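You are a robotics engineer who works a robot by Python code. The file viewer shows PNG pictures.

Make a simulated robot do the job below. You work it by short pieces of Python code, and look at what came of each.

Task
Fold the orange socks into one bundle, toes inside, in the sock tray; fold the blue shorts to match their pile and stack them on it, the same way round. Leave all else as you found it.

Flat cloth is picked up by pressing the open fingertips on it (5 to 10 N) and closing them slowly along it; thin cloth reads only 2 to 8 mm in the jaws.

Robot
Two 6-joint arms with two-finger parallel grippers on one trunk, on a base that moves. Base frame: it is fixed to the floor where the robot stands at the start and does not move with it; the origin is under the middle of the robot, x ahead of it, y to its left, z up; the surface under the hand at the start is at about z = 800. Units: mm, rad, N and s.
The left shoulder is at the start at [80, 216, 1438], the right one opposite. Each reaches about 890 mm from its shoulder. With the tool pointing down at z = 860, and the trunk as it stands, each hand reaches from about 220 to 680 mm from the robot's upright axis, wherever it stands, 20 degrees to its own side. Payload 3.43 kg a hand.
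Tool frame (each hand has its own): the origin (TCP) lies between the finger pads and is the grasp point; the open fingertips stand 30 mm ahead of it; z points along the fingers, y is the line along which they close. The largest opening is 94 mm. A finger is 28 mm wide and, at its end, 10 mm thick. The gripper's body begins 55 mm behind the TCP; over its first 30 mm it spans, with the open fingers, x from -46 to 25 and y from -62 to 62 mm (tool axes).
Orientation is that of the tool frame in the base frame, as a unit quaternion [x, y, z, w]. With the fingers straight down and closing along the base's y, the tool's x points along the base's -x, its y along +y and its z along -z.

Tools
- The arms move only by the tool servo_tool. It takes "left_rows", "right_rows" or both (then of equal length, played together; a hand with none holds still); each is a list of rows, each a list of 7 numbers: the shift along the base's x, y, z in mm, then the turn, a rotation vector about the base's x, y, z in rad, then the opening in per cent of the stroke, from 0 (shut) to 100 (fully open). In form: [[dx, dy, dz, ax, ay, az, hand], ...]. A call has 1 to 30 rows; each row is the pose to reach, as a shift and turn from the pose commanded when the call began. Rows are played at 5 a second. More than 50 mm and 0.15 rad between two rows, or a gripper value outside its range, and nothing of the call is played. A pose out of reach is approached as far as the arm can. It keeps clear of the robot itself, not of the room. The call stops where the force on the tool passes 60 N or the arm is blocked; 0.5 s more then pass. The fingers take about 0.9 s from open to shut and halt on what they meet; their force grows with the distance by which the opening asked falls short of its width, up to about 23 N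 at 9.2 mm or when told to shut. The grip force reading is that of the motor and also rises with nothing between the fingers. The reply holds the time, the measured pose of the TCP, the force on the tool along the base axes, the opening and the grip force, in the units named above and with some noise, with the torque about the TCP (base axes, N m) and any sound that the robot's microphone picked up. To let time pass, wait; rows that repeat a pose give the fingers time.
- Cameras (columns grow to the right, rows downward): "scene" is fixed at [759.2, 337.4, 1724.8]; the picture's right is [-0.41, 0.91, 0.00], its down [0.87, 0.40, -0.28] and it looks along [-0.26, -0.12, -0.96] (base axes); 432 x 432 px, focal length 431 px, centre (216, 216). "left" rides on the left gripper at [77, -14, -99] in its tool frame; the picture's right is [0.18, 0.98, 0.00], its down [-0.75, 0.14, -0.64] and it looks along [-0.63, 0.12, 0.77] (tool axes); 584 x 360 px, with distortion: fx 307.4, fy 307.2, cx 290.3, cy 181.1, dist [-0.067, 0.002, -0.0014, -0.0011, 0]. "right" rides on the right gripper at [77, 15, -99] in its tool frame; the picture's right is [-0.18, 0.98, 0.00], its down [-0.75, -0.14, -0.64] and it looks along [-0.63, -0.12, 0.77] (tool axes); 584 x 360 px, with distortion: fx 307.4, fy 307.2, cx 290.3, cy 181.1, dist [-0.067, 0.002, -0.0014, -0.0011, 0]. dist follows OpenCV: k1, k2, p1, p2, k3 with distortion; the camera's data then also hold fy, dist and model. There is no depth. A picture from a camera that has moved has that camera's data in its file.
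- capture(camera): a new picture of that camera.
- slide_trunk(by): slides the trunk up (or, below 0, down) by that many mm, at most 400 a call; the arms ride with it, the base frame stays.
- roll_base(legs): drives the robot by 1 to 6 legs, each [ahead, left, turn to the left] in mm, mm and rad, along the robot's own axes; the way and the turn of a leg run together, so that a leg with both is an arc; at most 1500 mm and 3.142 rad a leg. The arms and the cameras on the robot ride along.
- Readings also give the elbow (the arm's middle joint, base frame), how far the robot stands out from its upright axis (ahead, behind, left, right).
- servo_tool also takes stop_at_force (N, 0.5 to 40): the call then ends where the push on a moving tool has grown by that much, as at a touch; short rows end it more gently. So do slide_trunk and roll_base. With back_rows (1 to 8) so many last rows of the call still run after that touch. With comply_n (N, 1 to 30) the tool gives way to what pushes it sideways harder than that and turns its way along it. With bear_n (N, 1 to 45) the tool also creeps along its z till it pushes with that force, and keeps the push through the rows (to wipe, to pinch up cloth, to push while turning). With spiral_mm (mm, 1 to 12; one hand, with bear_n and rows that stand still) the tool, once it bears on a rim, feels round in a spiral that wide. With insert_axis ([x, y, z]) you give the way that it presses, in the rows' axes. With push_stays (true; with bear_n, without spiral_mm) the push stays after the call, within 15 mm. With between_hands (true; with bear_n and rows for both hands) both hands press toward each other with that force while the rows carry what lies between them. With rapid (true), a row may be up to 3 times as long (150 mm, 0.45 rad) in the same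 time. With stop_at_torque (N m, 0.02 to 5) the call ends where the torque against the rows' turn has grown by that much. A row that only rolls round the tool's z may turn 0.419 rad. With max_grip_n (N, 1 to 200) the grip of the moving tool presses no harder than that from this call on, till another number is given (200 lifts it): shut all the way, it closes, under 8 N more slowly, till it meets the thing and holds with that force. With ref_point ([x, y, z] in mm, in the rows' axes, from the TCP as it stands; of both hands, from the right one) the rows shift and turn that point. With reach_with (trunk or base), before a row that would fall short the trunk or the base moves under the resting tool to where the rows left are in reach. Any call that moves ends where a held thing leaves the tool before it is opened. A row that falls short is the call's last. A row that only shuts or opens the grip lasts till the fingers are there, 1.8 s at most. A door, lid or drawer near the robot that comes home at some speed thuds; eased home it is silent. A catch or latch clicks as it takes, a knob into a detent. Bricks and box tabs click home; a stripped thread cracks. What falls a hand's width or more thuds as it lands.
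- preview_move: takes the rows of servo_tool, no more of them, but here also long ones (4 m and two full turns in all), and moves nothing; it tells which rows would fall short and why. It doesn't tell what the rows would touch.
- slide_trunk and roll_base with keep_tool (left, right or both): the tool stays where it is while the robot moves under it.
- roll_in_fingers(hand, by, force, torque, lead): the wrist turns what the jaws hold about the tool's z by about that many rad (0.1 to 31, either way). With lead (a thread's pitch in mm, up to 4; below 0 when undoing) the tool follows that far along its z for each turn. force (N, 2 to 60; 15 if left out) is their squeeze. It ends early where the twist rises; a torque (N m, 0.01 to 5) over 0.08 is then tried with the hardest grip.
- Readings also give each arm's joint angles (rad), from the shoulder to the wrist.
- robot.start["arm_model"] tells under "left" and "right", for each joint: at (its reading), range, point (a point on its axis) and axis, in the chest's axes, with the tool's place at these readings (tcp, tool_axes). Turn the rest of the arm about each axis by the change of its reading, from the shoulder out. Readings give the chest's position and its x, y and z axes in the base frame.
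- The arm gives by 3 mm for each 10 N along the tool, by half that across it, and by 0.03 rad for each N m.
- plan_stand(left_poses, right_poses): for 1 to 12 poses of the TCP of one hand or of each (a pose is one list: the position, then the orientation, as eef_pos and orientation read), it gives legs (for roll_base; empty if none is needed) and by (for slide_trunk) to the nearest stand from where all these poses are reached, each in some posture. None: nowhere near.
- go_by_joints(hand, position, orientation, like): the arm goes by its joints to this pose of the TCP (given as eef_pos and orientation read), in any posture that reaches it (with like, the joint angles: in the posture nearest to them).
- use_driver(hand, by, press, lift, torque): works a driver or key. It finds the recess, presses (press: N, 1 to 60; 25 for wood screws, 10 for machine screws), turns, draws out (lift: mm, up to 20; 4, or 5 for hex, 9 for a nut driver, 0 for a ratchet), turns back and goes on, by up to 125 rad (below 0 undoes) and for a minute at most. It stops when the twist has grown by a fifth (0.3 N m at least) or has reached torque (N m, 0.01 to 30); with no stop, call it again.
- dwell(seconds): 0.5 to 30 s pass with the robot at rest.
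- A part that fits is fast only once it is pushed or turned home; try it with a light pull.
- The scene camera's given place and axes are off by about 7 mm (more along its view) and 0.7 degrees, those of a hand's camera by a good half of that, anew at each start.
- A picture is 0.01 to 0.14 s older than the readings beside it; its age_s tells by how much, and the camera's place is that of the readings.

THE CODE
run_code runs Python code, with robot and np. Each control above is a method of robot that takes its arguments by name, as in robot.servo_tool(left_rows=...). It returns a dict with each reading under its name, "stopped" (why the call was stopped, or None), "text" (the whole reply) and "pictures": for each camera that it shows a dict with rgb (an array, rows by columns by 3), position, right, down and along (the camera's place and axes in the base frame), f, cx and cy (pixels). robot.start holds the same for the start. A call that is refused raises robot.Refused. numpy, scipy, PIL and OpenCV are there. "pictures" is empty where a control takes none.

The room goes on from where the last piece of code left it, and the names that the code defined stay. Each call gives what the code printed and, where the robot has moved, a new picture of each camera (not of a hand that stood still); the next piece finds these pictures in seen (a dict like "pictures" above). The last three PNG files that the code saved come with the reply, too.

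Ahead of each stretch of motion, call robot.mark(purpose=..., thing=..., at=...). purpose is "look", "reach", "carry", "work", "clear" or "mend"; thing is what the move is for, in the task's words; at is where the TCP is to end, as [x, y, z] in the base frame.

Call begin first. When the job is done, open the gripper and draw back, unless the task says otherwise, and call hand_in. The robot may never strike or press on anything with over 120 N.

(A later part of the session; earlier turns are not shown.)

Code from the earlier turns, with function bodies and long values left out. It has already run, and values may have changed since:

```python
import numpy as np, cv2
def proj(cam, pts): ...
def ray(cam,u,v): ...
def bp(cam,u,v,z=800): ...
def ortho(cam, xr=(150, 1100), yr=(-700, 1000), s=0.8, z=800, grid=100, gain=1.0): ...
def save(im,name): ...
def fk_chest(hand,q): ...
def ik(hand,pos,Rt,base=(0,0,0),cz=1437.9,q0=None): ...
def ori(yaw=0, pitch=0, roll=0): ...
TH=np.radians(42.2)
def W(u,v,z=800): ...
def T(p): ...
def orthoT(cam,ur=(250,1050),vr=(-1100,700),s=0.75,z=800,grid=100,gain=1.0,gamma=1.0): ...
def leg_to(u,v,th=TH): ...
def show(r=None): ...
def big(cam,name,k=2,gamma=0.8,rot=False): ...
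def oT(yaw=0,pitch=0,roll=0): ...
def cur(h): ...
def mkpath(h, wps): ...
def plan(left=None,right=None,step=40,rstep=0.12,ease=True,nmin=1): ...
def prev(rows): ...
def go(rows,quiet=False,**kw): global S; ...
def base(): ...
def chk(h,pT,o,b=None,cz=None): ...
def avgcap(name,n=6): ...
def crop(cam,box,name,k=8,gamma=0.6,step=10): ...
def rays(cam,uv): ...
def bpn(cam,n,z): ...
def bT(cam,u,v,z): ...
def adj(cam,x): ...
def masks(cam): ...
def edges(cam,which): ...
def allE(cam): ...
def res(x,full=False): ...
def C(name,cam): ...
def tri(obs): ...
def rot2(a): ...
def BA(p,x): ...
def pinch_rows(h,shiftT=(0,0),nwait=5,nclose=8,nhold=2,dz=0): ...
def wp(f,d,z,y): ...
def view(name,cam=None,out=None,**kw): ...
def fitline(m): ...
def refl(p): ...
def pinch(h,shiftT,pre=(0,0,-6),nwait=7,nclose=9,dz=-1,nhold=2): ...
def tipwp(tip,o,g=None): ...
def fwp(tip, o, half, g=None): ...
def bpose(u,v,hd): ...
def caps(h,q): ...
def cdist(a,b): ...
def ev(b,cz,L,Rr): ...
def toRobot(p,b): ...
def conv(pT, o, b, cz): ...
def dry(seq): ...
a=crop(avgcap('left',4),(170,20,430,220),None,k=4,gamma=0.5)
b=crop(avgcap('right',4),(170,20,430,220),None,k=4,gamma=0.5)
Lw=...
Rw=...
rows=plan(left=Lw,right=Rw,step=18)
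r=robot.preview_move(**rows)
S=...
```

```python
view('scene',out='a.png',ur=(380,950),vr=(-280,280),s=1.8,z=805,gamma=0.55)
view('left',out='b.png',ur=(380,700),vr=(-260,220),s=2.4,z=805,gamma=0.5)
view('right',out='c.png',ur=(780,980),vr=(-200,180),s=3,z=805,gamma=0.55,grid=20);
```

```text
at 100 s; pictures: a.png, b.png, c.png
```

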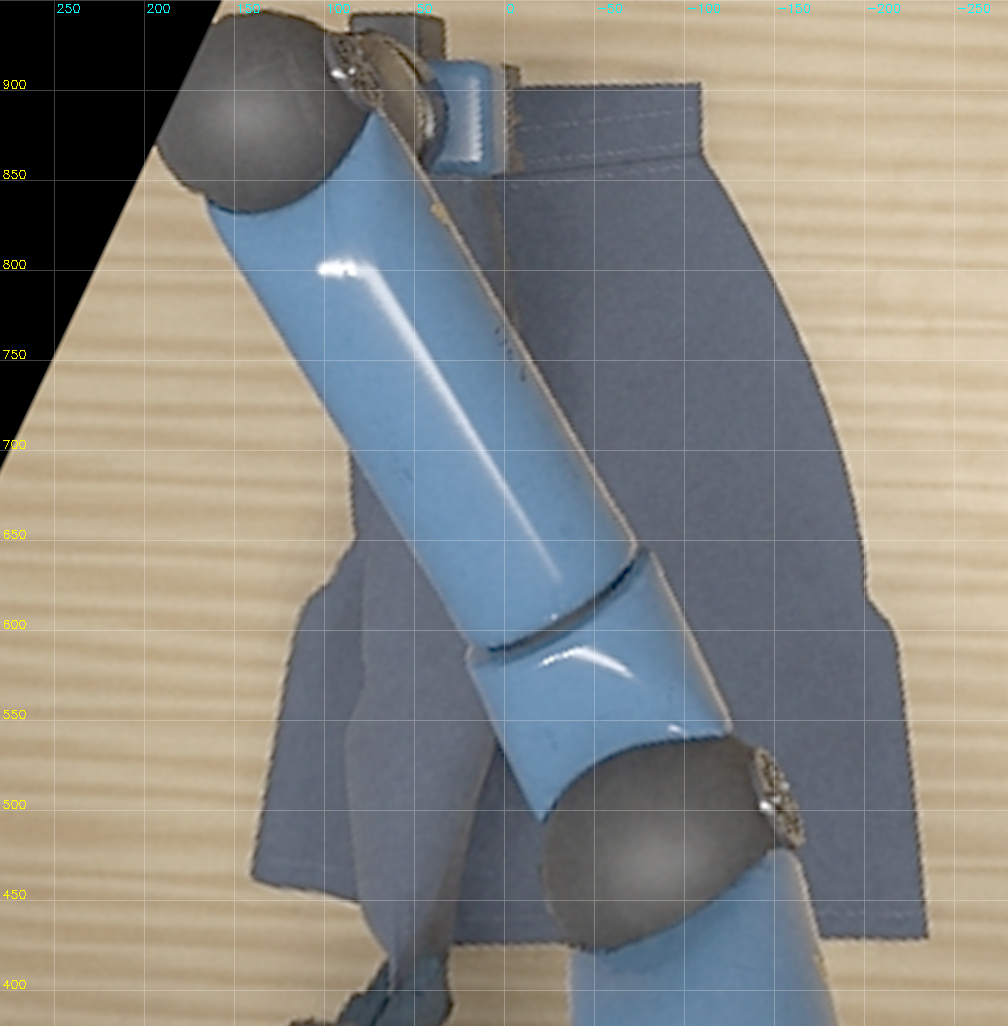

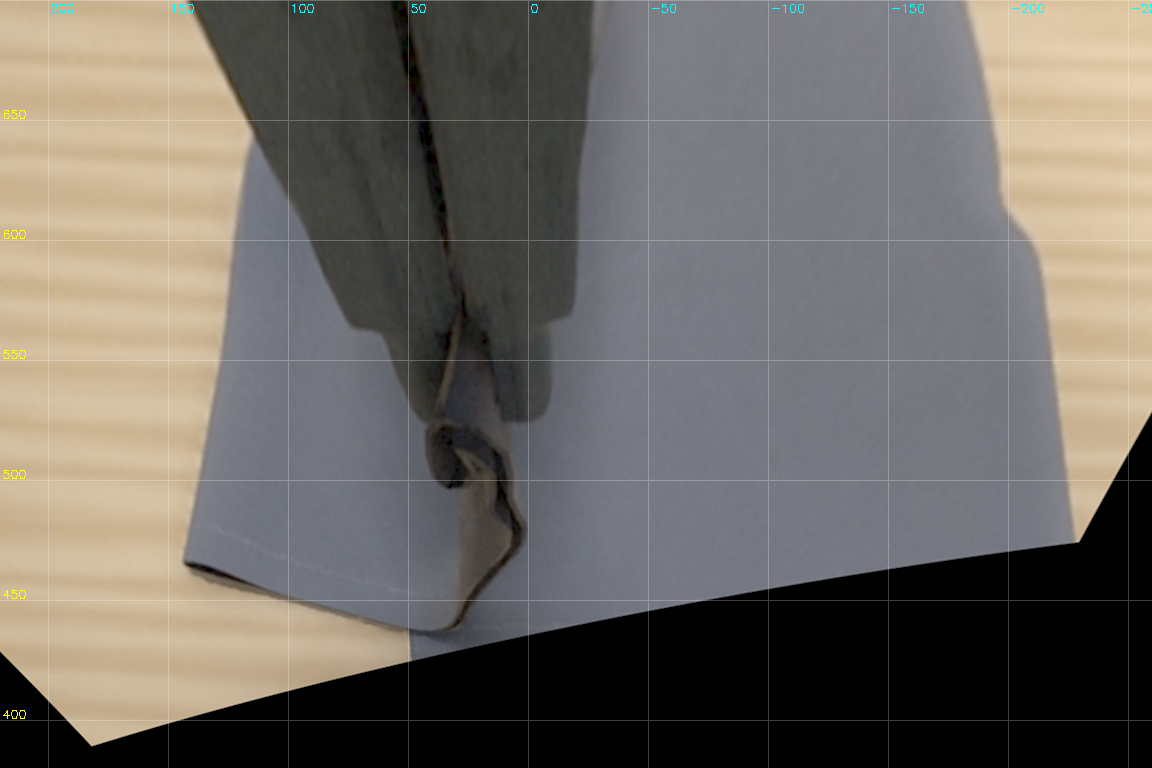

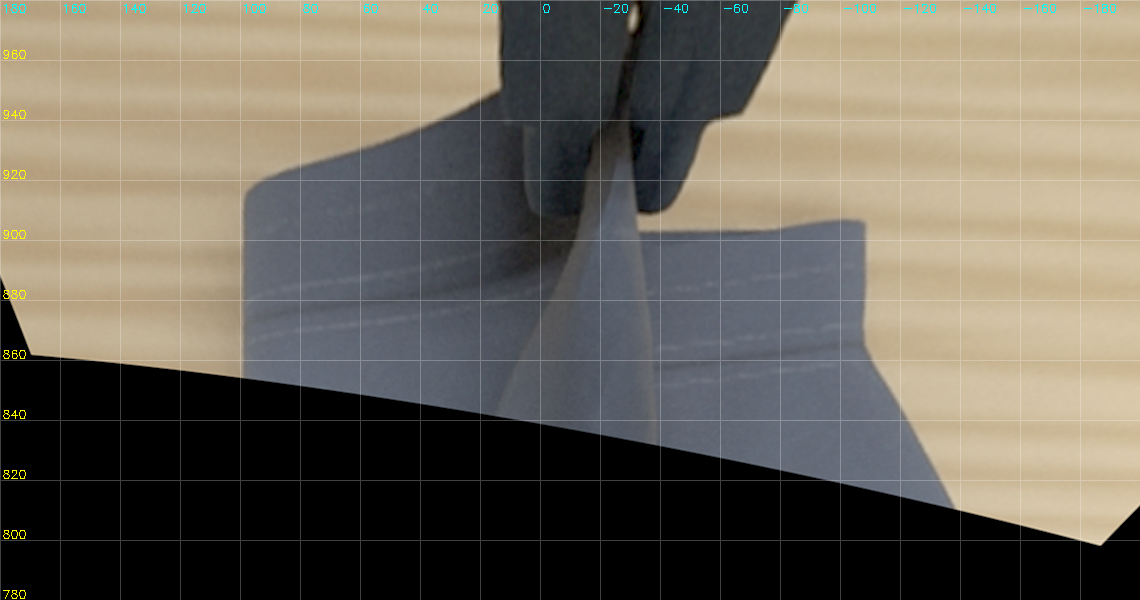

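```python
h=base()[2]; b2=bpose(166,-230,np.degrees(h-TH))
print(ev(b2,1355,((448,-90,944),oT(0,12.5,-4)),((874,-9.5,914),oT(0,5,-2.4))))
S=robot.roll_base(legs=[leg_to(166,-230,h)],keep_tool='right'); show()
view('scene',out='a.png',ur=(380,950),vr=(-280,280),s=1.8,z=805,gamma=0.55)
view('left',out='b.png',ur=(380,700),vr=(-300,180),s=2.4,z=805,gamma=0.5);
```

```text
([0, 0], 101, 145, array([-0.87, -0.02,  0.  ,  2.2 ,  0.03, -1.95,  0.21]), array([ 0.04,  0.81,  0.  ,  0.83, -0.08, -1.59,  0.61]))
left T [449.  -91.1 944. ] ypr [ 0.  12.5 -4.2] F [0.7, 0.3, 0.2] w 6.7 gf 22.6 q [-0.873, -0.024, 0.0, 2.208, 0.026, -1.951, 0.225]
right T [875.2 -10.1 913.5] ypr [ 0.1  4.9 -2.4] F [-2.1, -0.5, -0.7] w 6.7 gf 19.2 q [0.037, 0.799, 0.0, 0.855, -0.082, -1.609, 0.611]
base [ 169.3 -228.5] 37.56 chest z 1355.1 t 103.2 stopped None
at 103 s; pictures: scene, left, a.png, b.png
```

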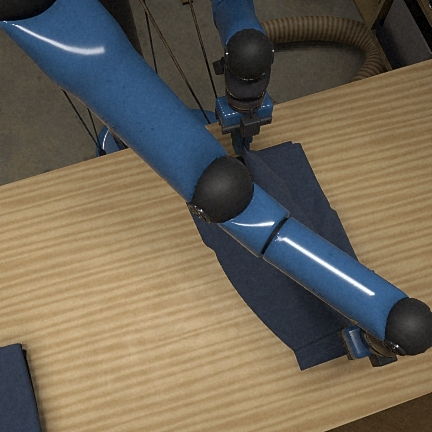

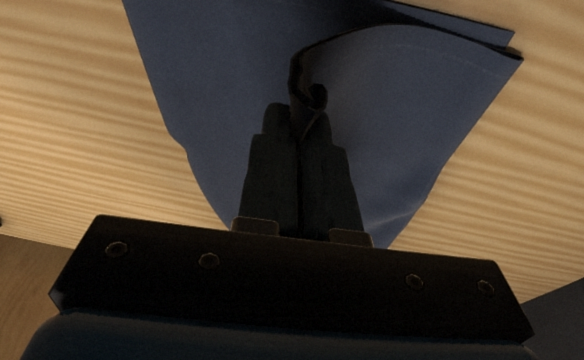

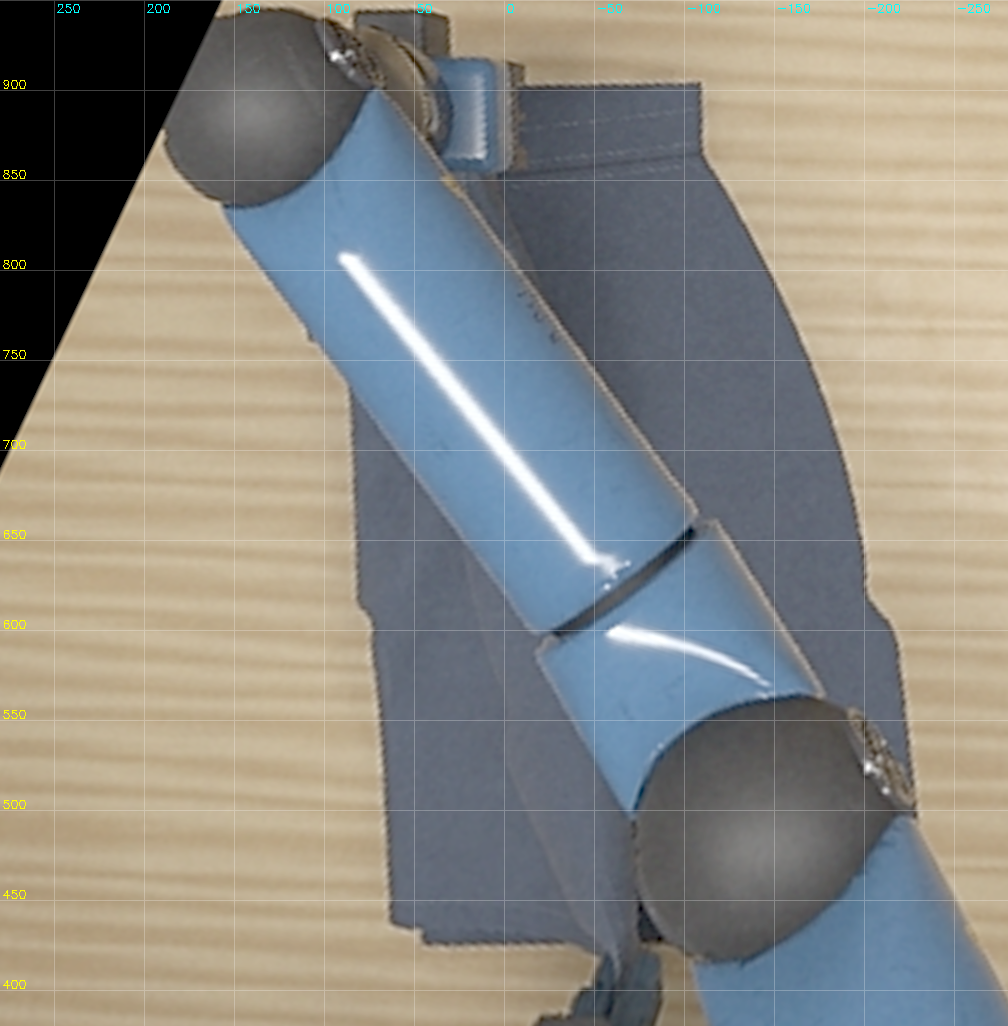

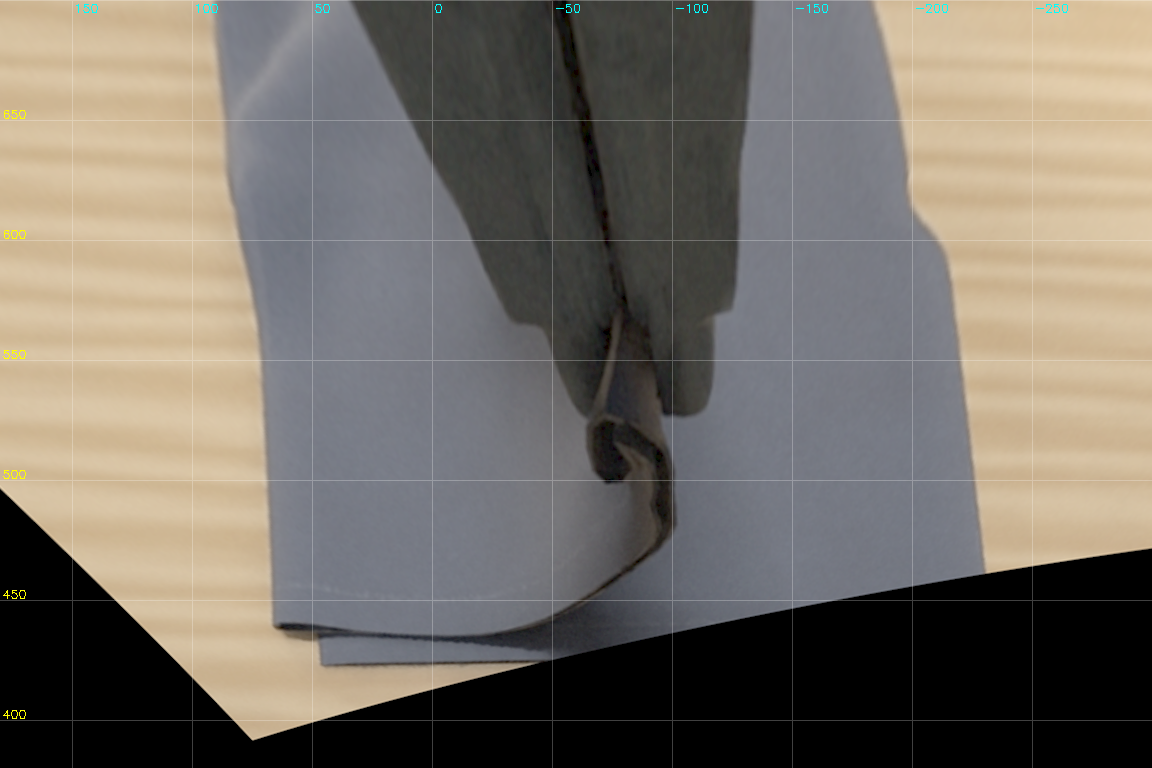

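```python
Lw=[tipwp((455,-125,890),oT(0,8,-5)),tipwp((454,-152,852),oT(0,3,-6)),tipwp((454,-168,817),oT(0,0,-8))]
Rw=[tipwp((878,-26,866),oT(0,5,-3)),tipwp((878,-38,842),oT(0,5,-5)),tipwp((878,-44,817),oT(0,5,-8))]
rows=plan(left=Lw,right=Rw,step=13)
r=robot.preview_move(**rows); print(len(rows['right_rows']),r['text'])
if 'every row' in r['text']:
    go(rows)
    view('scene',out='a.png',ur=(380,950),vr=(-280,200),s=1.8,z=805,gamma=0.55)
    cl=avgcap('left',4); cr=avgcap('right',4)
    a=crop(cl,(100,0,480,230),None,k=3,gamma=0.5); b=crop(cr,(100,0,480,230),None,k=3,gamma=0.5); save(np.vstack([a,b]),'b.png')
    a=view('left',cl,ur=(390,560),vr=(-280,20),s=3.5,z=805,gamma=0.5,grid=20); b=view('right',cr,ur=(820,950),vr=(-160,140),s=3.5,z=805,gamma=0.5,grid=20); save(np.vstack([b,a]),'c.png')
```

```text
11 left hand would fall short: row 10, 11 (row 10: the arm would meet the robot's body; short by 13.0 mm and 0.017 rad; no clear posture reaches the last pose from here; it does with the base -100.0 mm ahead and 0.0 to the left; it does with the tool turned by [-0.192, -0.175, 0.0] rad about the base axes; with reach_with the robot looks for a place from which the rows are in reach)
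at 103 s; pictures: scene
```

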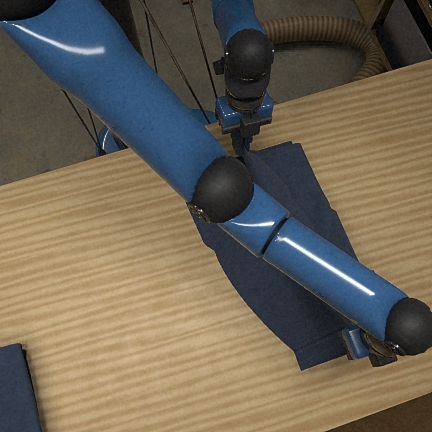

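```python
ok=False
for lr,rp,rr in [(-15,3,-4),(-18,2,-2),(-22,2,0)]:
    Lw=[tipwp((455,-125,890),oT(0,8,lr*0.5)),tipwp((454,-152,852),oT(0,3,lr*0.8)),tipwp((454,-168,818),oT(0,0,lr))]
    Rw=[tipwp((878,-26,866),oT(0,4,-3)),tipwp((878,-38,842),oT(0,4,rr)),tipwp((878,-44,817),oT(0,rp,rr))]
    rows=plan(left=Lw,right=Rw,step=13)
    r=robot.preview_move(**rows); print(lr,len(rows['right_rows']),r['text'][:200])
    if 'every row' in r['text']: ok=True; break
if ok:
    go(rows)
    view('scene',out='a.png',ur=(380,950),vr=(-280,200),s=1.8,z=805,gamma=0.55)
    cl=avgcap('left',4); cr=avgcap('right',4)
    a=crop(cl,(100,0,480,230),None,k=3,gamma=0.5); b=crop(cr,(100,0,480,230),None,k=3,gamma=0.5); save(np.vstack([a,b]),'b.png')
    a=view('left',cl,ur=(390,560),vr=(-280,20),s=3.5,z=805,gamma=0.5,grid=20); b=view('right',cr,ur=(820,950),vr=(-160,140),s=3.5,z=805,gamma=0.5,grid=20); save(np.vstack([b,a]),'c.png')
```

```text
-15 11 every row is in reach
left T [ 454.1 -160.   847.3] ypr [  0.    0.2 -15.1] F [-0.4, 1.4, 0.3] w 6.7 gf 22.5 q [-0.925, 0.033, 0.0, 1.815, 0.258, -1.766, 0.333]
right T [876.2 -41.9 847.1] ypr [ 0.  3. -4.] F [-1.0, -1.4, -0.5] w 7.0 gf 19.5 q [0.079, 0.805, 0.0, 0.634, -0.089, -1.433, 0.586]
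base [ 169.3 -228.5] 37.56 chest z 1355.1 t 105.7 stopped None
at 106 s; pictures: scene, right, left, a.png, b.png, c.png
```

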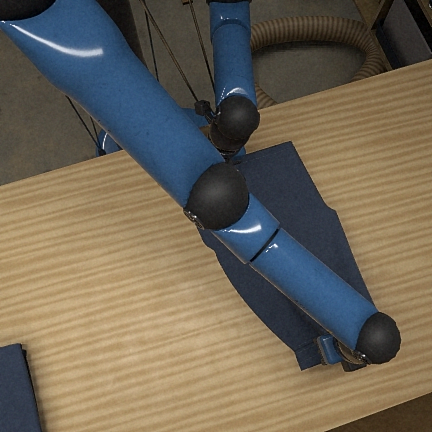

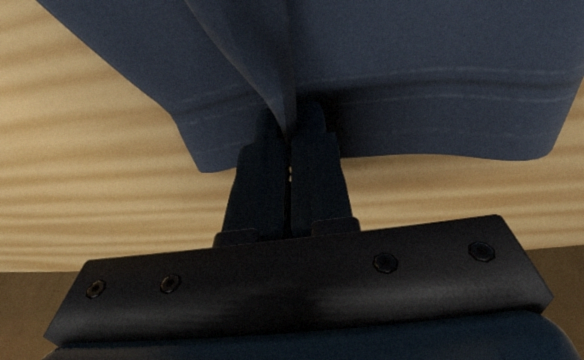

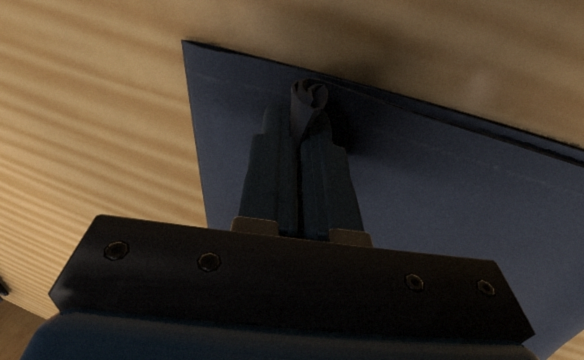

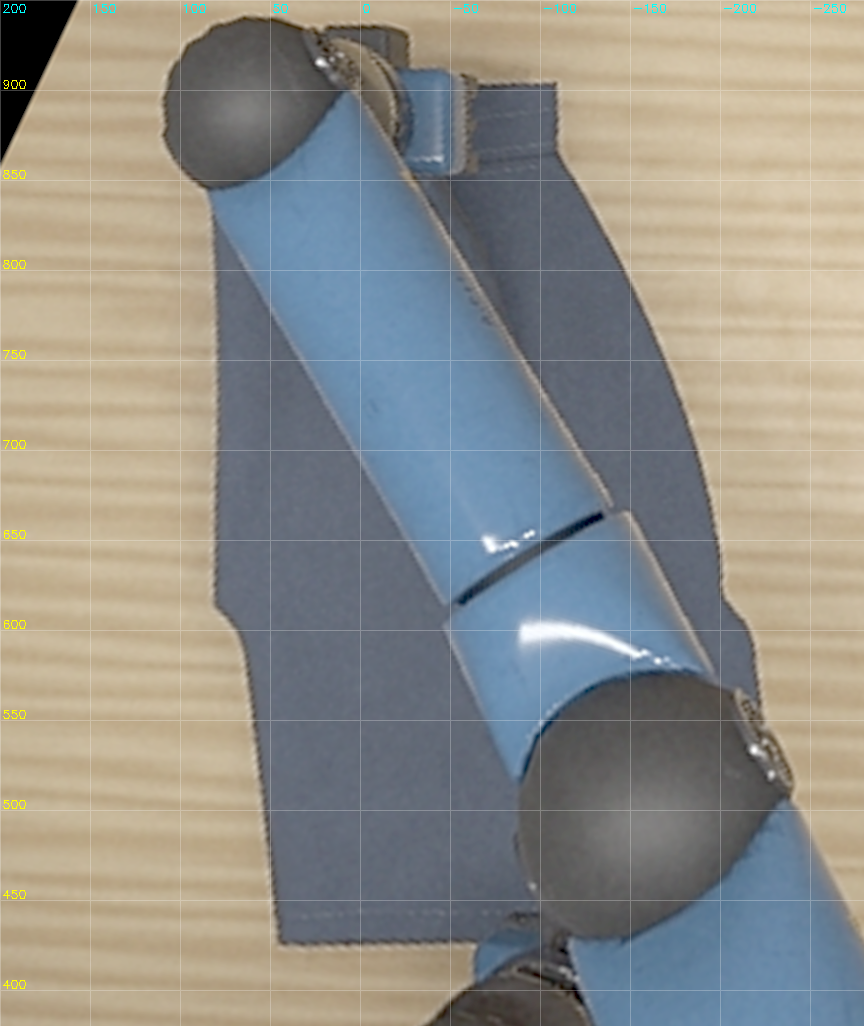

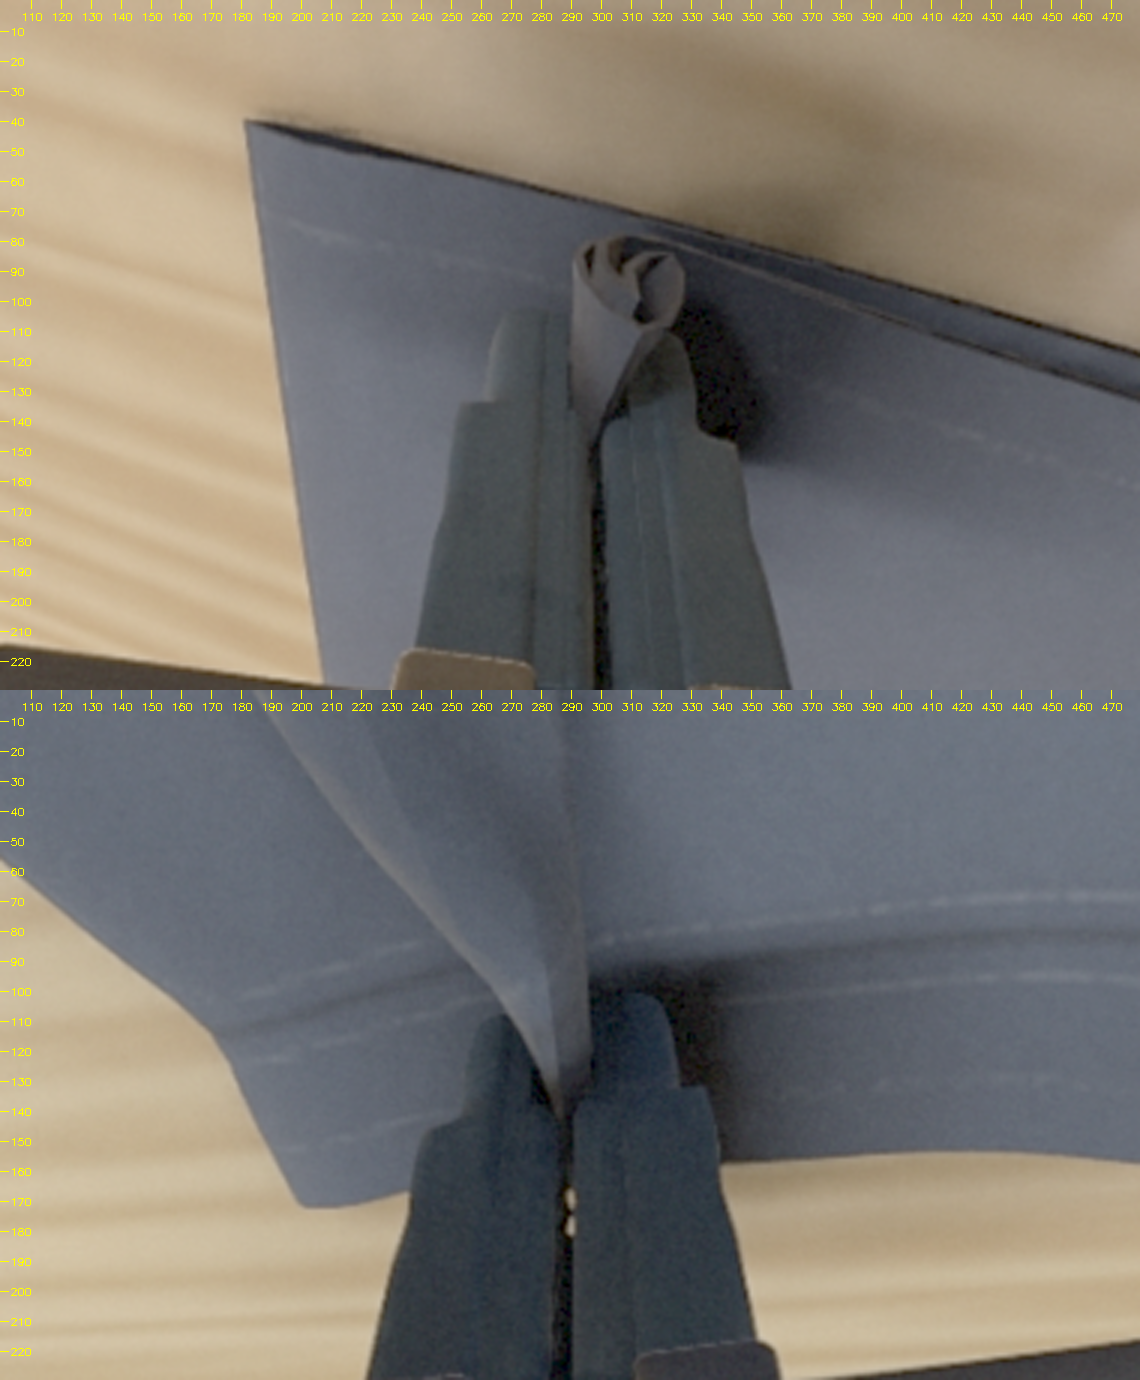

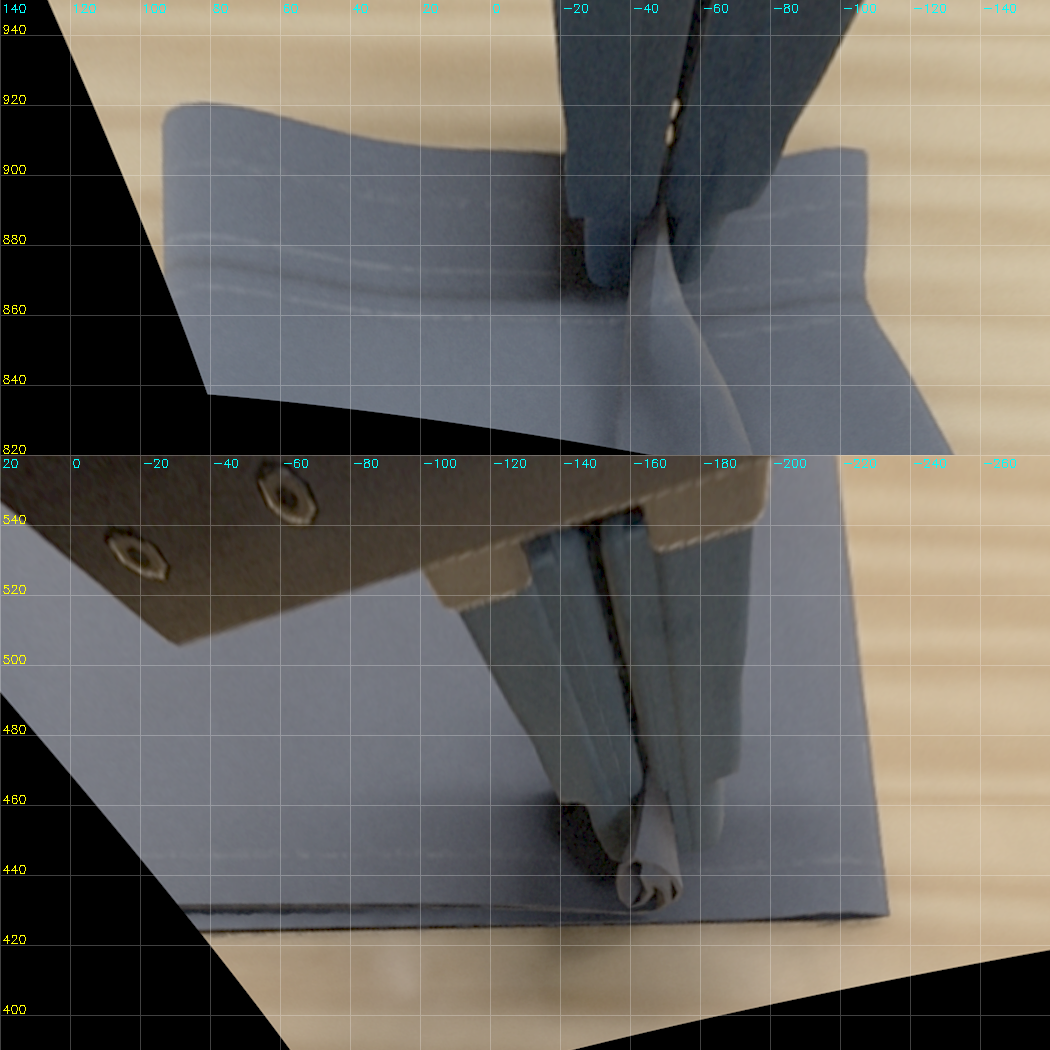

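```python
Lw=[fwp((454,-163,815),oT(0,0,-22),24,51)]; Rw=[fwp((878,-39,815),oT(0,2,-8),24,51)]
rows=plan(left=Lw,right=Rw,step=5,ease=False)
for k in rows: rows[k]+=[rows[k][-1]]*2
r=robot.preview_move(**rows); print(len(rows['right_rows']),r['text'][:300])
def look2(tag=''):
    global cl,cr
    cl=avgcap('left',5); cr=avgcap('right',5)
    a=crop(cl,(100,0,480,230),None,k=3,gamma=0.5); b=crop(cr,(100,0,480,230),None,k=3,gamma=0.5); save(np.vstack([a,b]),'b.png')
if 'every row' in r['text']:
    go(rows); look2()
```

```text
6 every row is in reach
left T [ 453.6 -174.3  851.6] ypr [  0.1   0.1 -21.9] F [-0.1, -0.6, 1.3] w 48.0 gf 0.0 q [-0.901, 0.026, 0.0, 1.812, 0.375, -1.728, 0.33]
right T [876.8 -58.4 848.6] ypr [-0.2  2.2 -8. ] F [-2.1, 0.6, -1.2] w 47.7 gf 0.1 q [0.086, 0.819, 0.0, 0.607, -0.14, -1.47, 0.59]
base [ 169.3 -228.5] 37.56 chest z 1355.1 t 107.0 stopped None
at 107 s; pictures: scene, right, left, b.png
```

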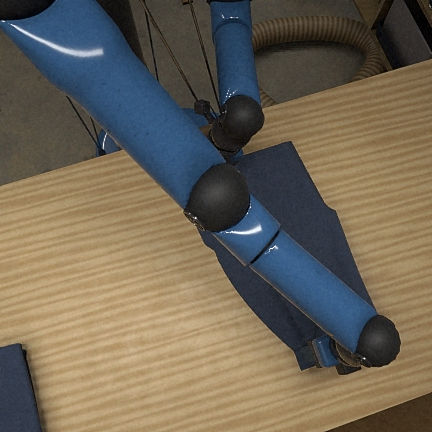

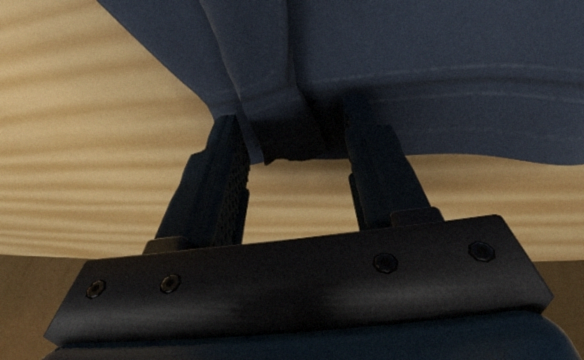

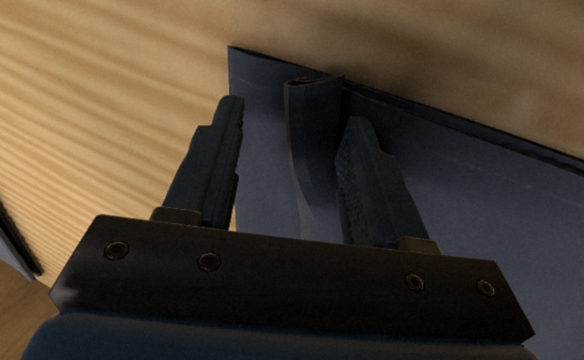

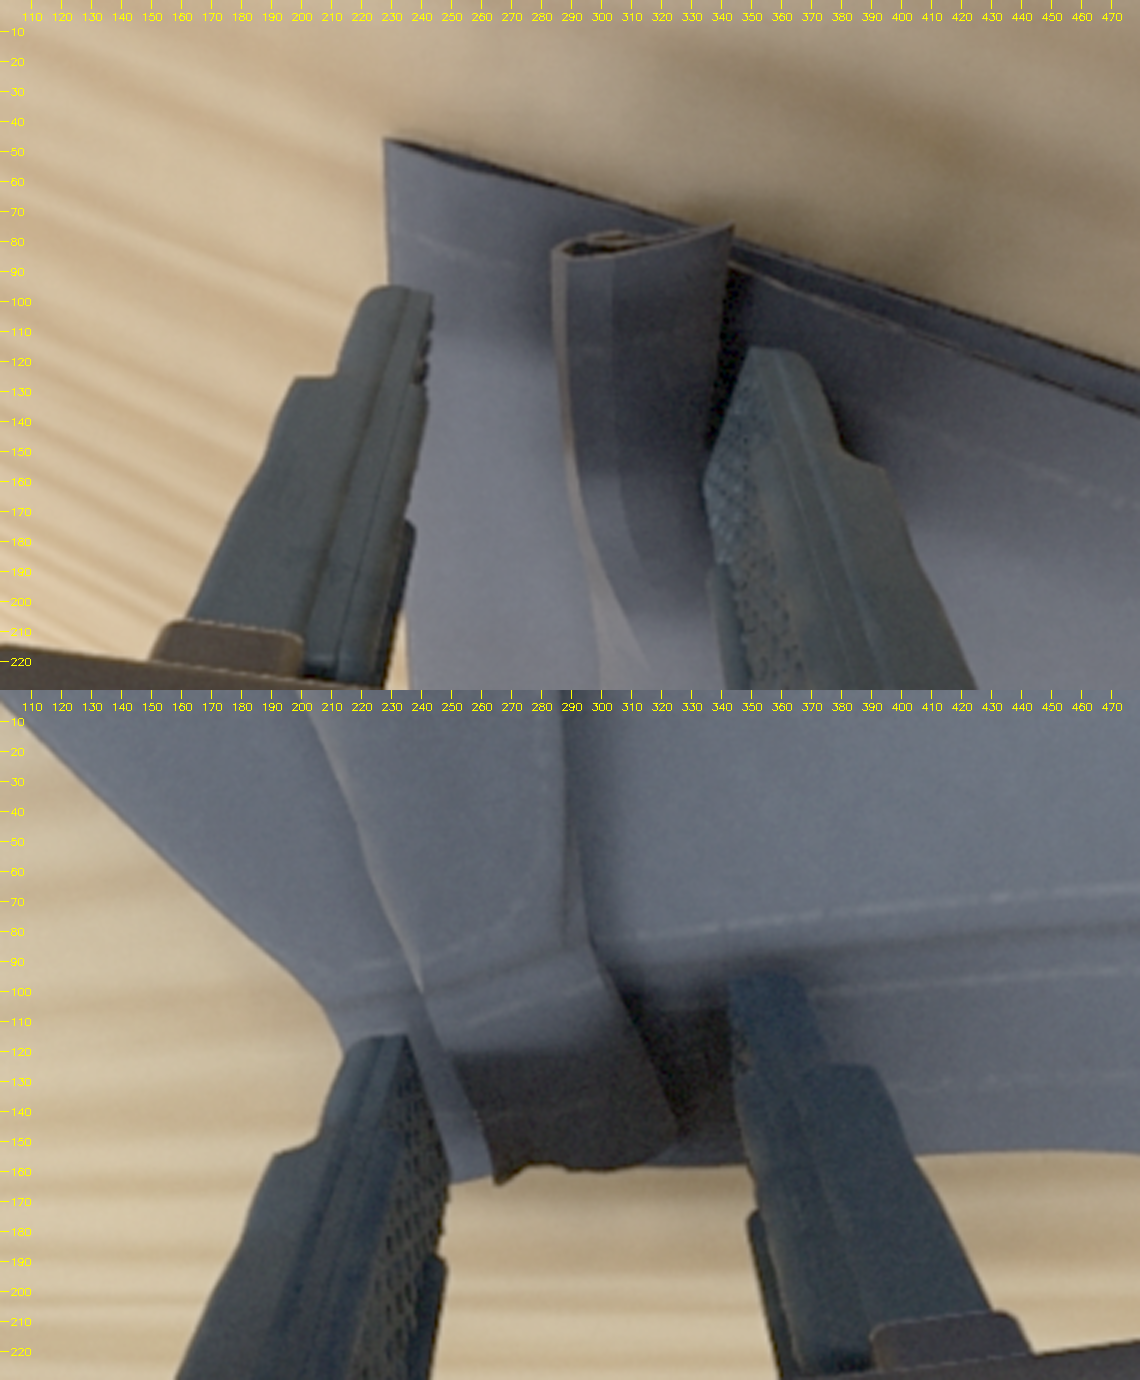

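```python
prof=[(0,809.5),(14,809.5),(32,815),(50,816),(66,812),(80,811),(86,828)]
ok=False
for lend in (-42,-47):
    Lw=[fwp((454,-162-d,z),oT(0,0,-22+(lend+22)*min(d,80)/80),24,51) for d,z in prof]
    Rw=[fwp((878,-39-d,z),oT(0,1,-8-10*min(d,80)/80),24,51) for d,z in prof]
    rows=plan(left=Lw,right=Rw,step=9,rstep=0.05)
    r=robot.preview_move(**rows); print(len(rows['right_rows']),r['text'][:300])
    if 'every row' in r['text']: ok=True; break
if ok:
    go(rows); look2()
    view('scene',out='a.png',ur=(380,950),vr=(-300,200),s=1.8,z=805,gamma=0.55)
```

```text
13 every row is in reach
left T [ 454.  -245.6  866.6] ypr [  0.1  -0.1 -41.8] F [-0.1, -0.2, 2.2] w 48.0 gf 0.1 q [-0.93, 0.03, 0.0, 1.738, 0.696, -1.539, 0.339]
right T [ 877.5 -139.3  863.1] ypr [  0.1   0.5 -17.8] F [-1.9, 0.3, -1.0] w 47.7 gf 0.1 q [0.159, 0.71, 0.0, 0.831, -0.279, -1.681, 0.482]
base [ 169.3 -228.5] 37.56 chest z 1355.1 t 110.0 stopped None
at 110 s; pictures: scene, right, left, b.png, a.png
```

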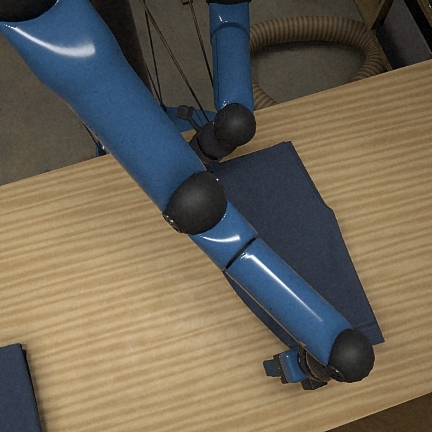

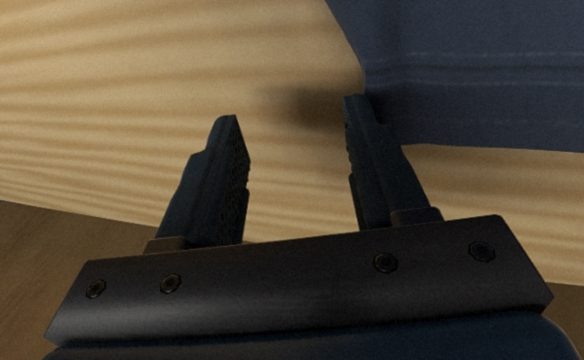

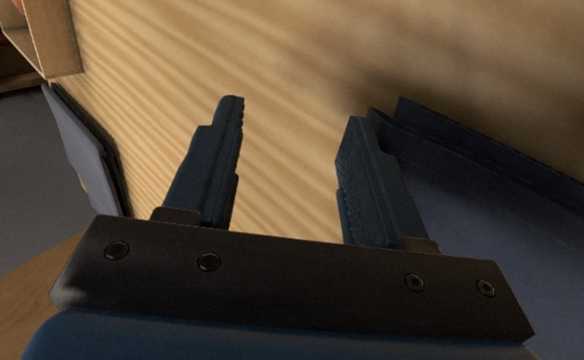

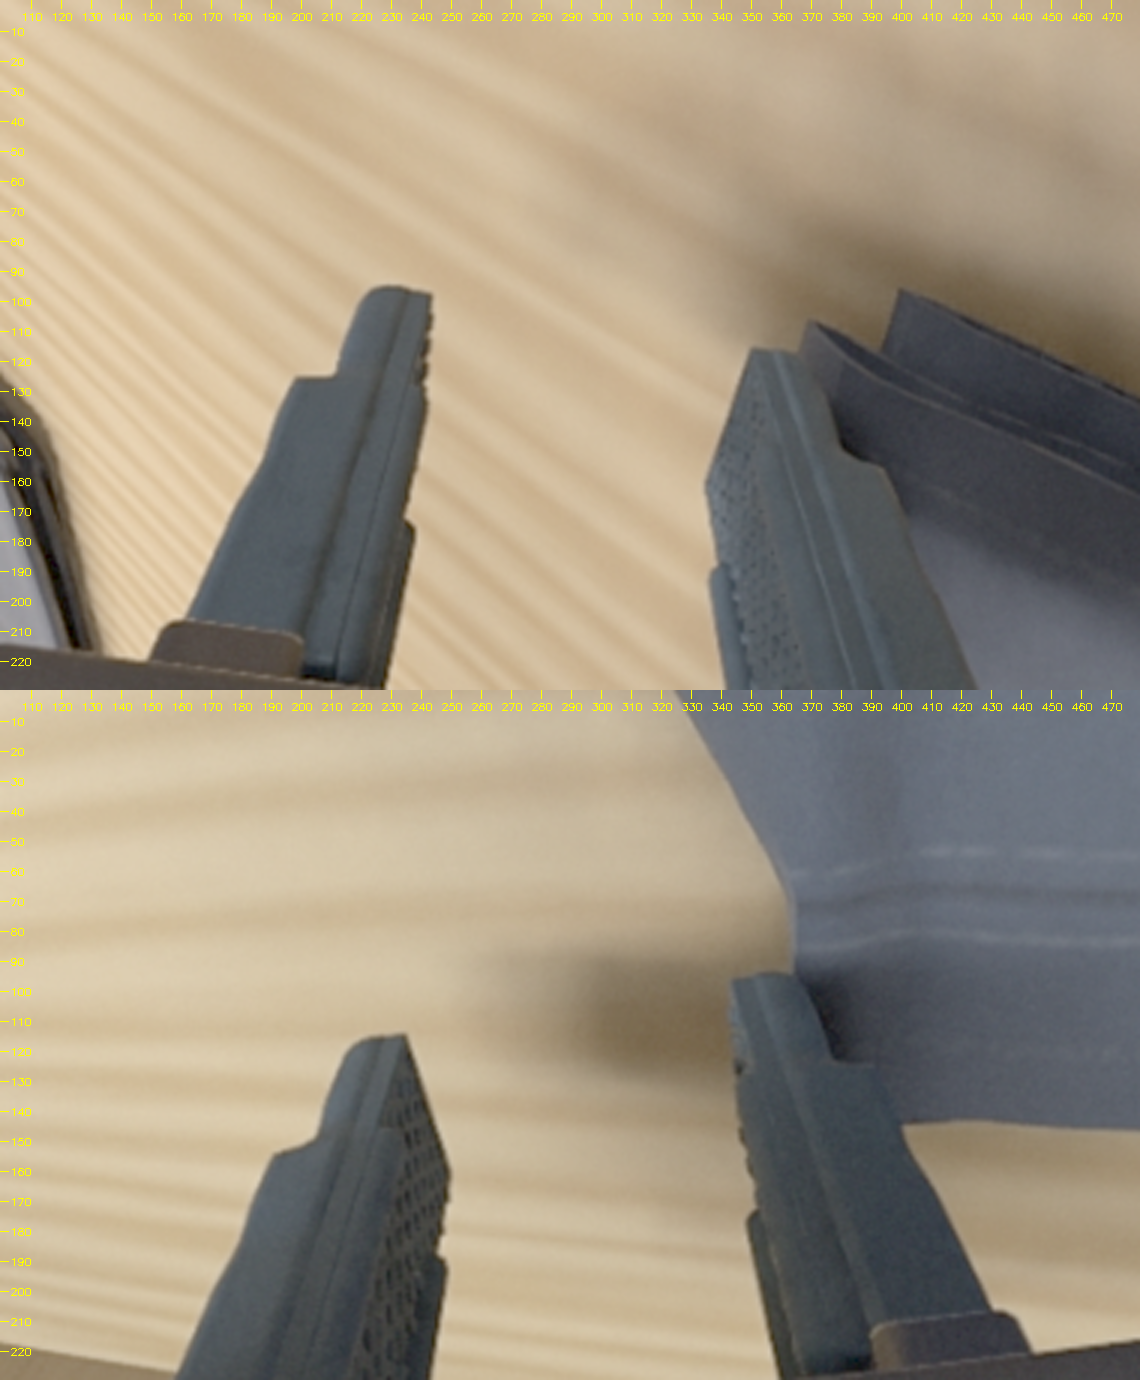

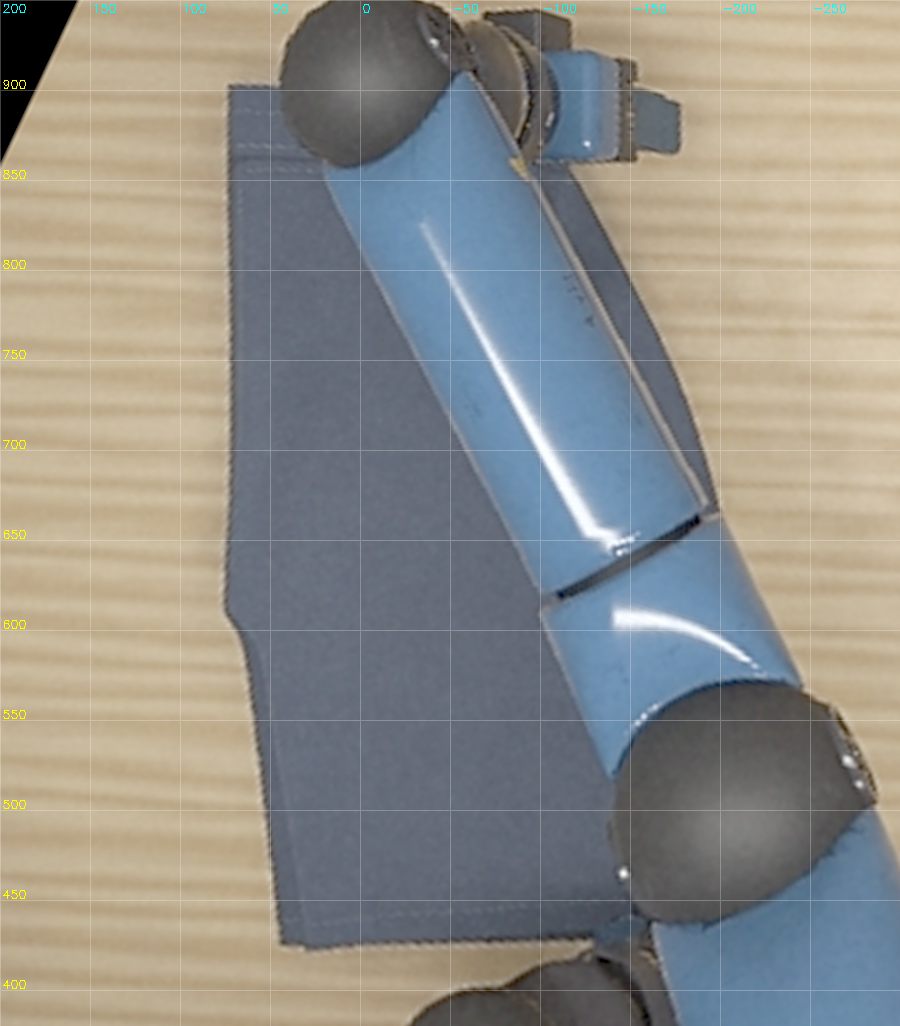

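```python
cz=S['chest position'][2]; bC=bpose(155,-62,0)
pl,ol=conv((628,42,888),oT(-90),bC,cz); pr,orr=conv((628,-168,888),oT(90),bC,cz); print(np.round(pl),np.round(pr))
print(ev(bC,cz,((628,42,833),oT(-90)),((628,-168,833),oT(90))))
rows=plan(left=[((452,-170,890),oT(-10,0,-25),70),((465,30,893),oT(-35,0,-5),78),(pl,ol,78)],
          right=[((830,-130,895),oT(35,0,-5),70),((700,-70,893),oT(90,0,0),78),(pr,orr,78)],step=40,rstep=0.14)
r=robot.preview_move(**rows); print(len(rows['right_rows']),r['text'][:400])
if 'every row' in r['text']:
    robot.mark(purpose='reach',thing='blue shorts at the cross fold',at=W(628,42,835).round().tolist())
    go(rows); P11={'scene':avgcap('scene',4)}
    S=robot.roll_base(legs=[leg_to(155,-62,TH)]); show()
    P12={k:avgcap(k,5) for k in ['scene','left','right']}
    kw=dict(ur=(380,950),vr=(-300,200),s=1.6,z=808,gamma=0.55)
    save(np.hstack([view('scene',P11['scene'],**kw),view('scene',P12['scene'],**kw)]),'a.png')
    save(np.hstack([view('left',P12['left'],**kw),view('right',P12['right'],**kw)]),'b.png')
```

```text
[481. 142. 888.] [609. -24. 888.]
([0, 0], 110, 146, array([-0.28,  0.15,  0.  ,  1.65,  0.  , -1.8 , -1.29]), array([-0.27,  0.15,  0.  ,  1.65,  0.  , -1.8 , -1.3 ]))
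18 left hand would fall short: row 9, 10, 11, 12, 13, 14, 15, 16 (row 9: joint 5 at its end (1 is at the shoulder); short by 26.0 mm and 0.07 rad; another posture of the arm reaches the last pose; with reach_with the robot looks for a place from which the rows are in reach)
at 110 s; pictures: scene
```

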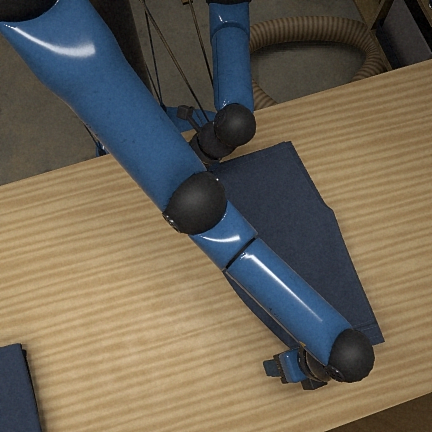

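```python
pl,ol=conv((628,42,880),oT(-90),bC,cz); pr,orr=conv((628,-168,880),oT(90),bC,cz)
rows=plan(left=[((452,-170,880),oT(-10,3,-25),70),((465,30,880),oT(-35,6,2),78),(pl,ol,78)],
          right=[((830,-130,885),oT(35,0,-5),70),((700,-70,882),oT(90,0,0),78),(pr,orr,78)],step=40,rstep=0.14)
r=robot.preview_move(**rows); print(len(rows['right_rows']),r['text'][:400])
if 'every row' in r['text']:
    robot.mark(purpose='reach',thing='blue shorts at the cross fold',at=W(628,42,835).round().tolist())
    go(rows); P11={'scene':avgcap('scene',4)}
    S=robot.roll_base(legs=[leg_to(155,-62,TH)]); show()
    P12={k:avgcap(k,5) for k in ['scene','left','right']}
    kw=dict(ur=(380,950),vr=(-300,200),s=1.6,z=808,gamma=0.55)
    save(np.hstack([view('scene',P11['scene'],**kw),view('scene',P12['scene'],**kw)]),'a.png')
    save(np.hstack([view('left',P12['left'],**kw),view('right',P12['right'],**kw)]),'b.png')
```

```text
18 every row is in reach
left T [481.  142.2 879.8] ypr [-52.6  -0.3  -0.3] F [-0.4, -0.5, 1.6] w 72.3 gf 0.0 q [-0.276, 0.175, 0.0, 1.766, -0.005, -1.946, -1.297]
right T [608.5 -23.7 879.9] ypr [127.4   0.   -0.2] F [-0.6, 0.5, -0.3] w 73.0 gf 0.0 q [-0.278, 0.173, 0.0, 1.77, -0.002, -1.939, -1.293]
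base [ 169.3 -228.5] 37.56 chest z 1355.1 t 114.1 stopped None
left T [628.6  40.9 880.3] ypr [-90.   -0.5  -0.1] F [-0.1, -0.4, 1.4] w 72.3 gf 0.1 q [-0.276, 0.173, 0.0, 1.768, -0.005, -1.946, -1.297]
right T [ 629.2 -168.7  880. ] ypr [89.9  0.1 -0.2] F [-1.2, 1.3, -0.7] w 73.0 gf 0.0 q [-0.278, 0.173, 0.0, 1.77, 0.0, -1.939, -1.292]
base [155.8 -65. ] 0.14 chest z 1355.1 t 116.4 stopped None
at 116 s; pictures: scene, right, left, a.png, b.png
```

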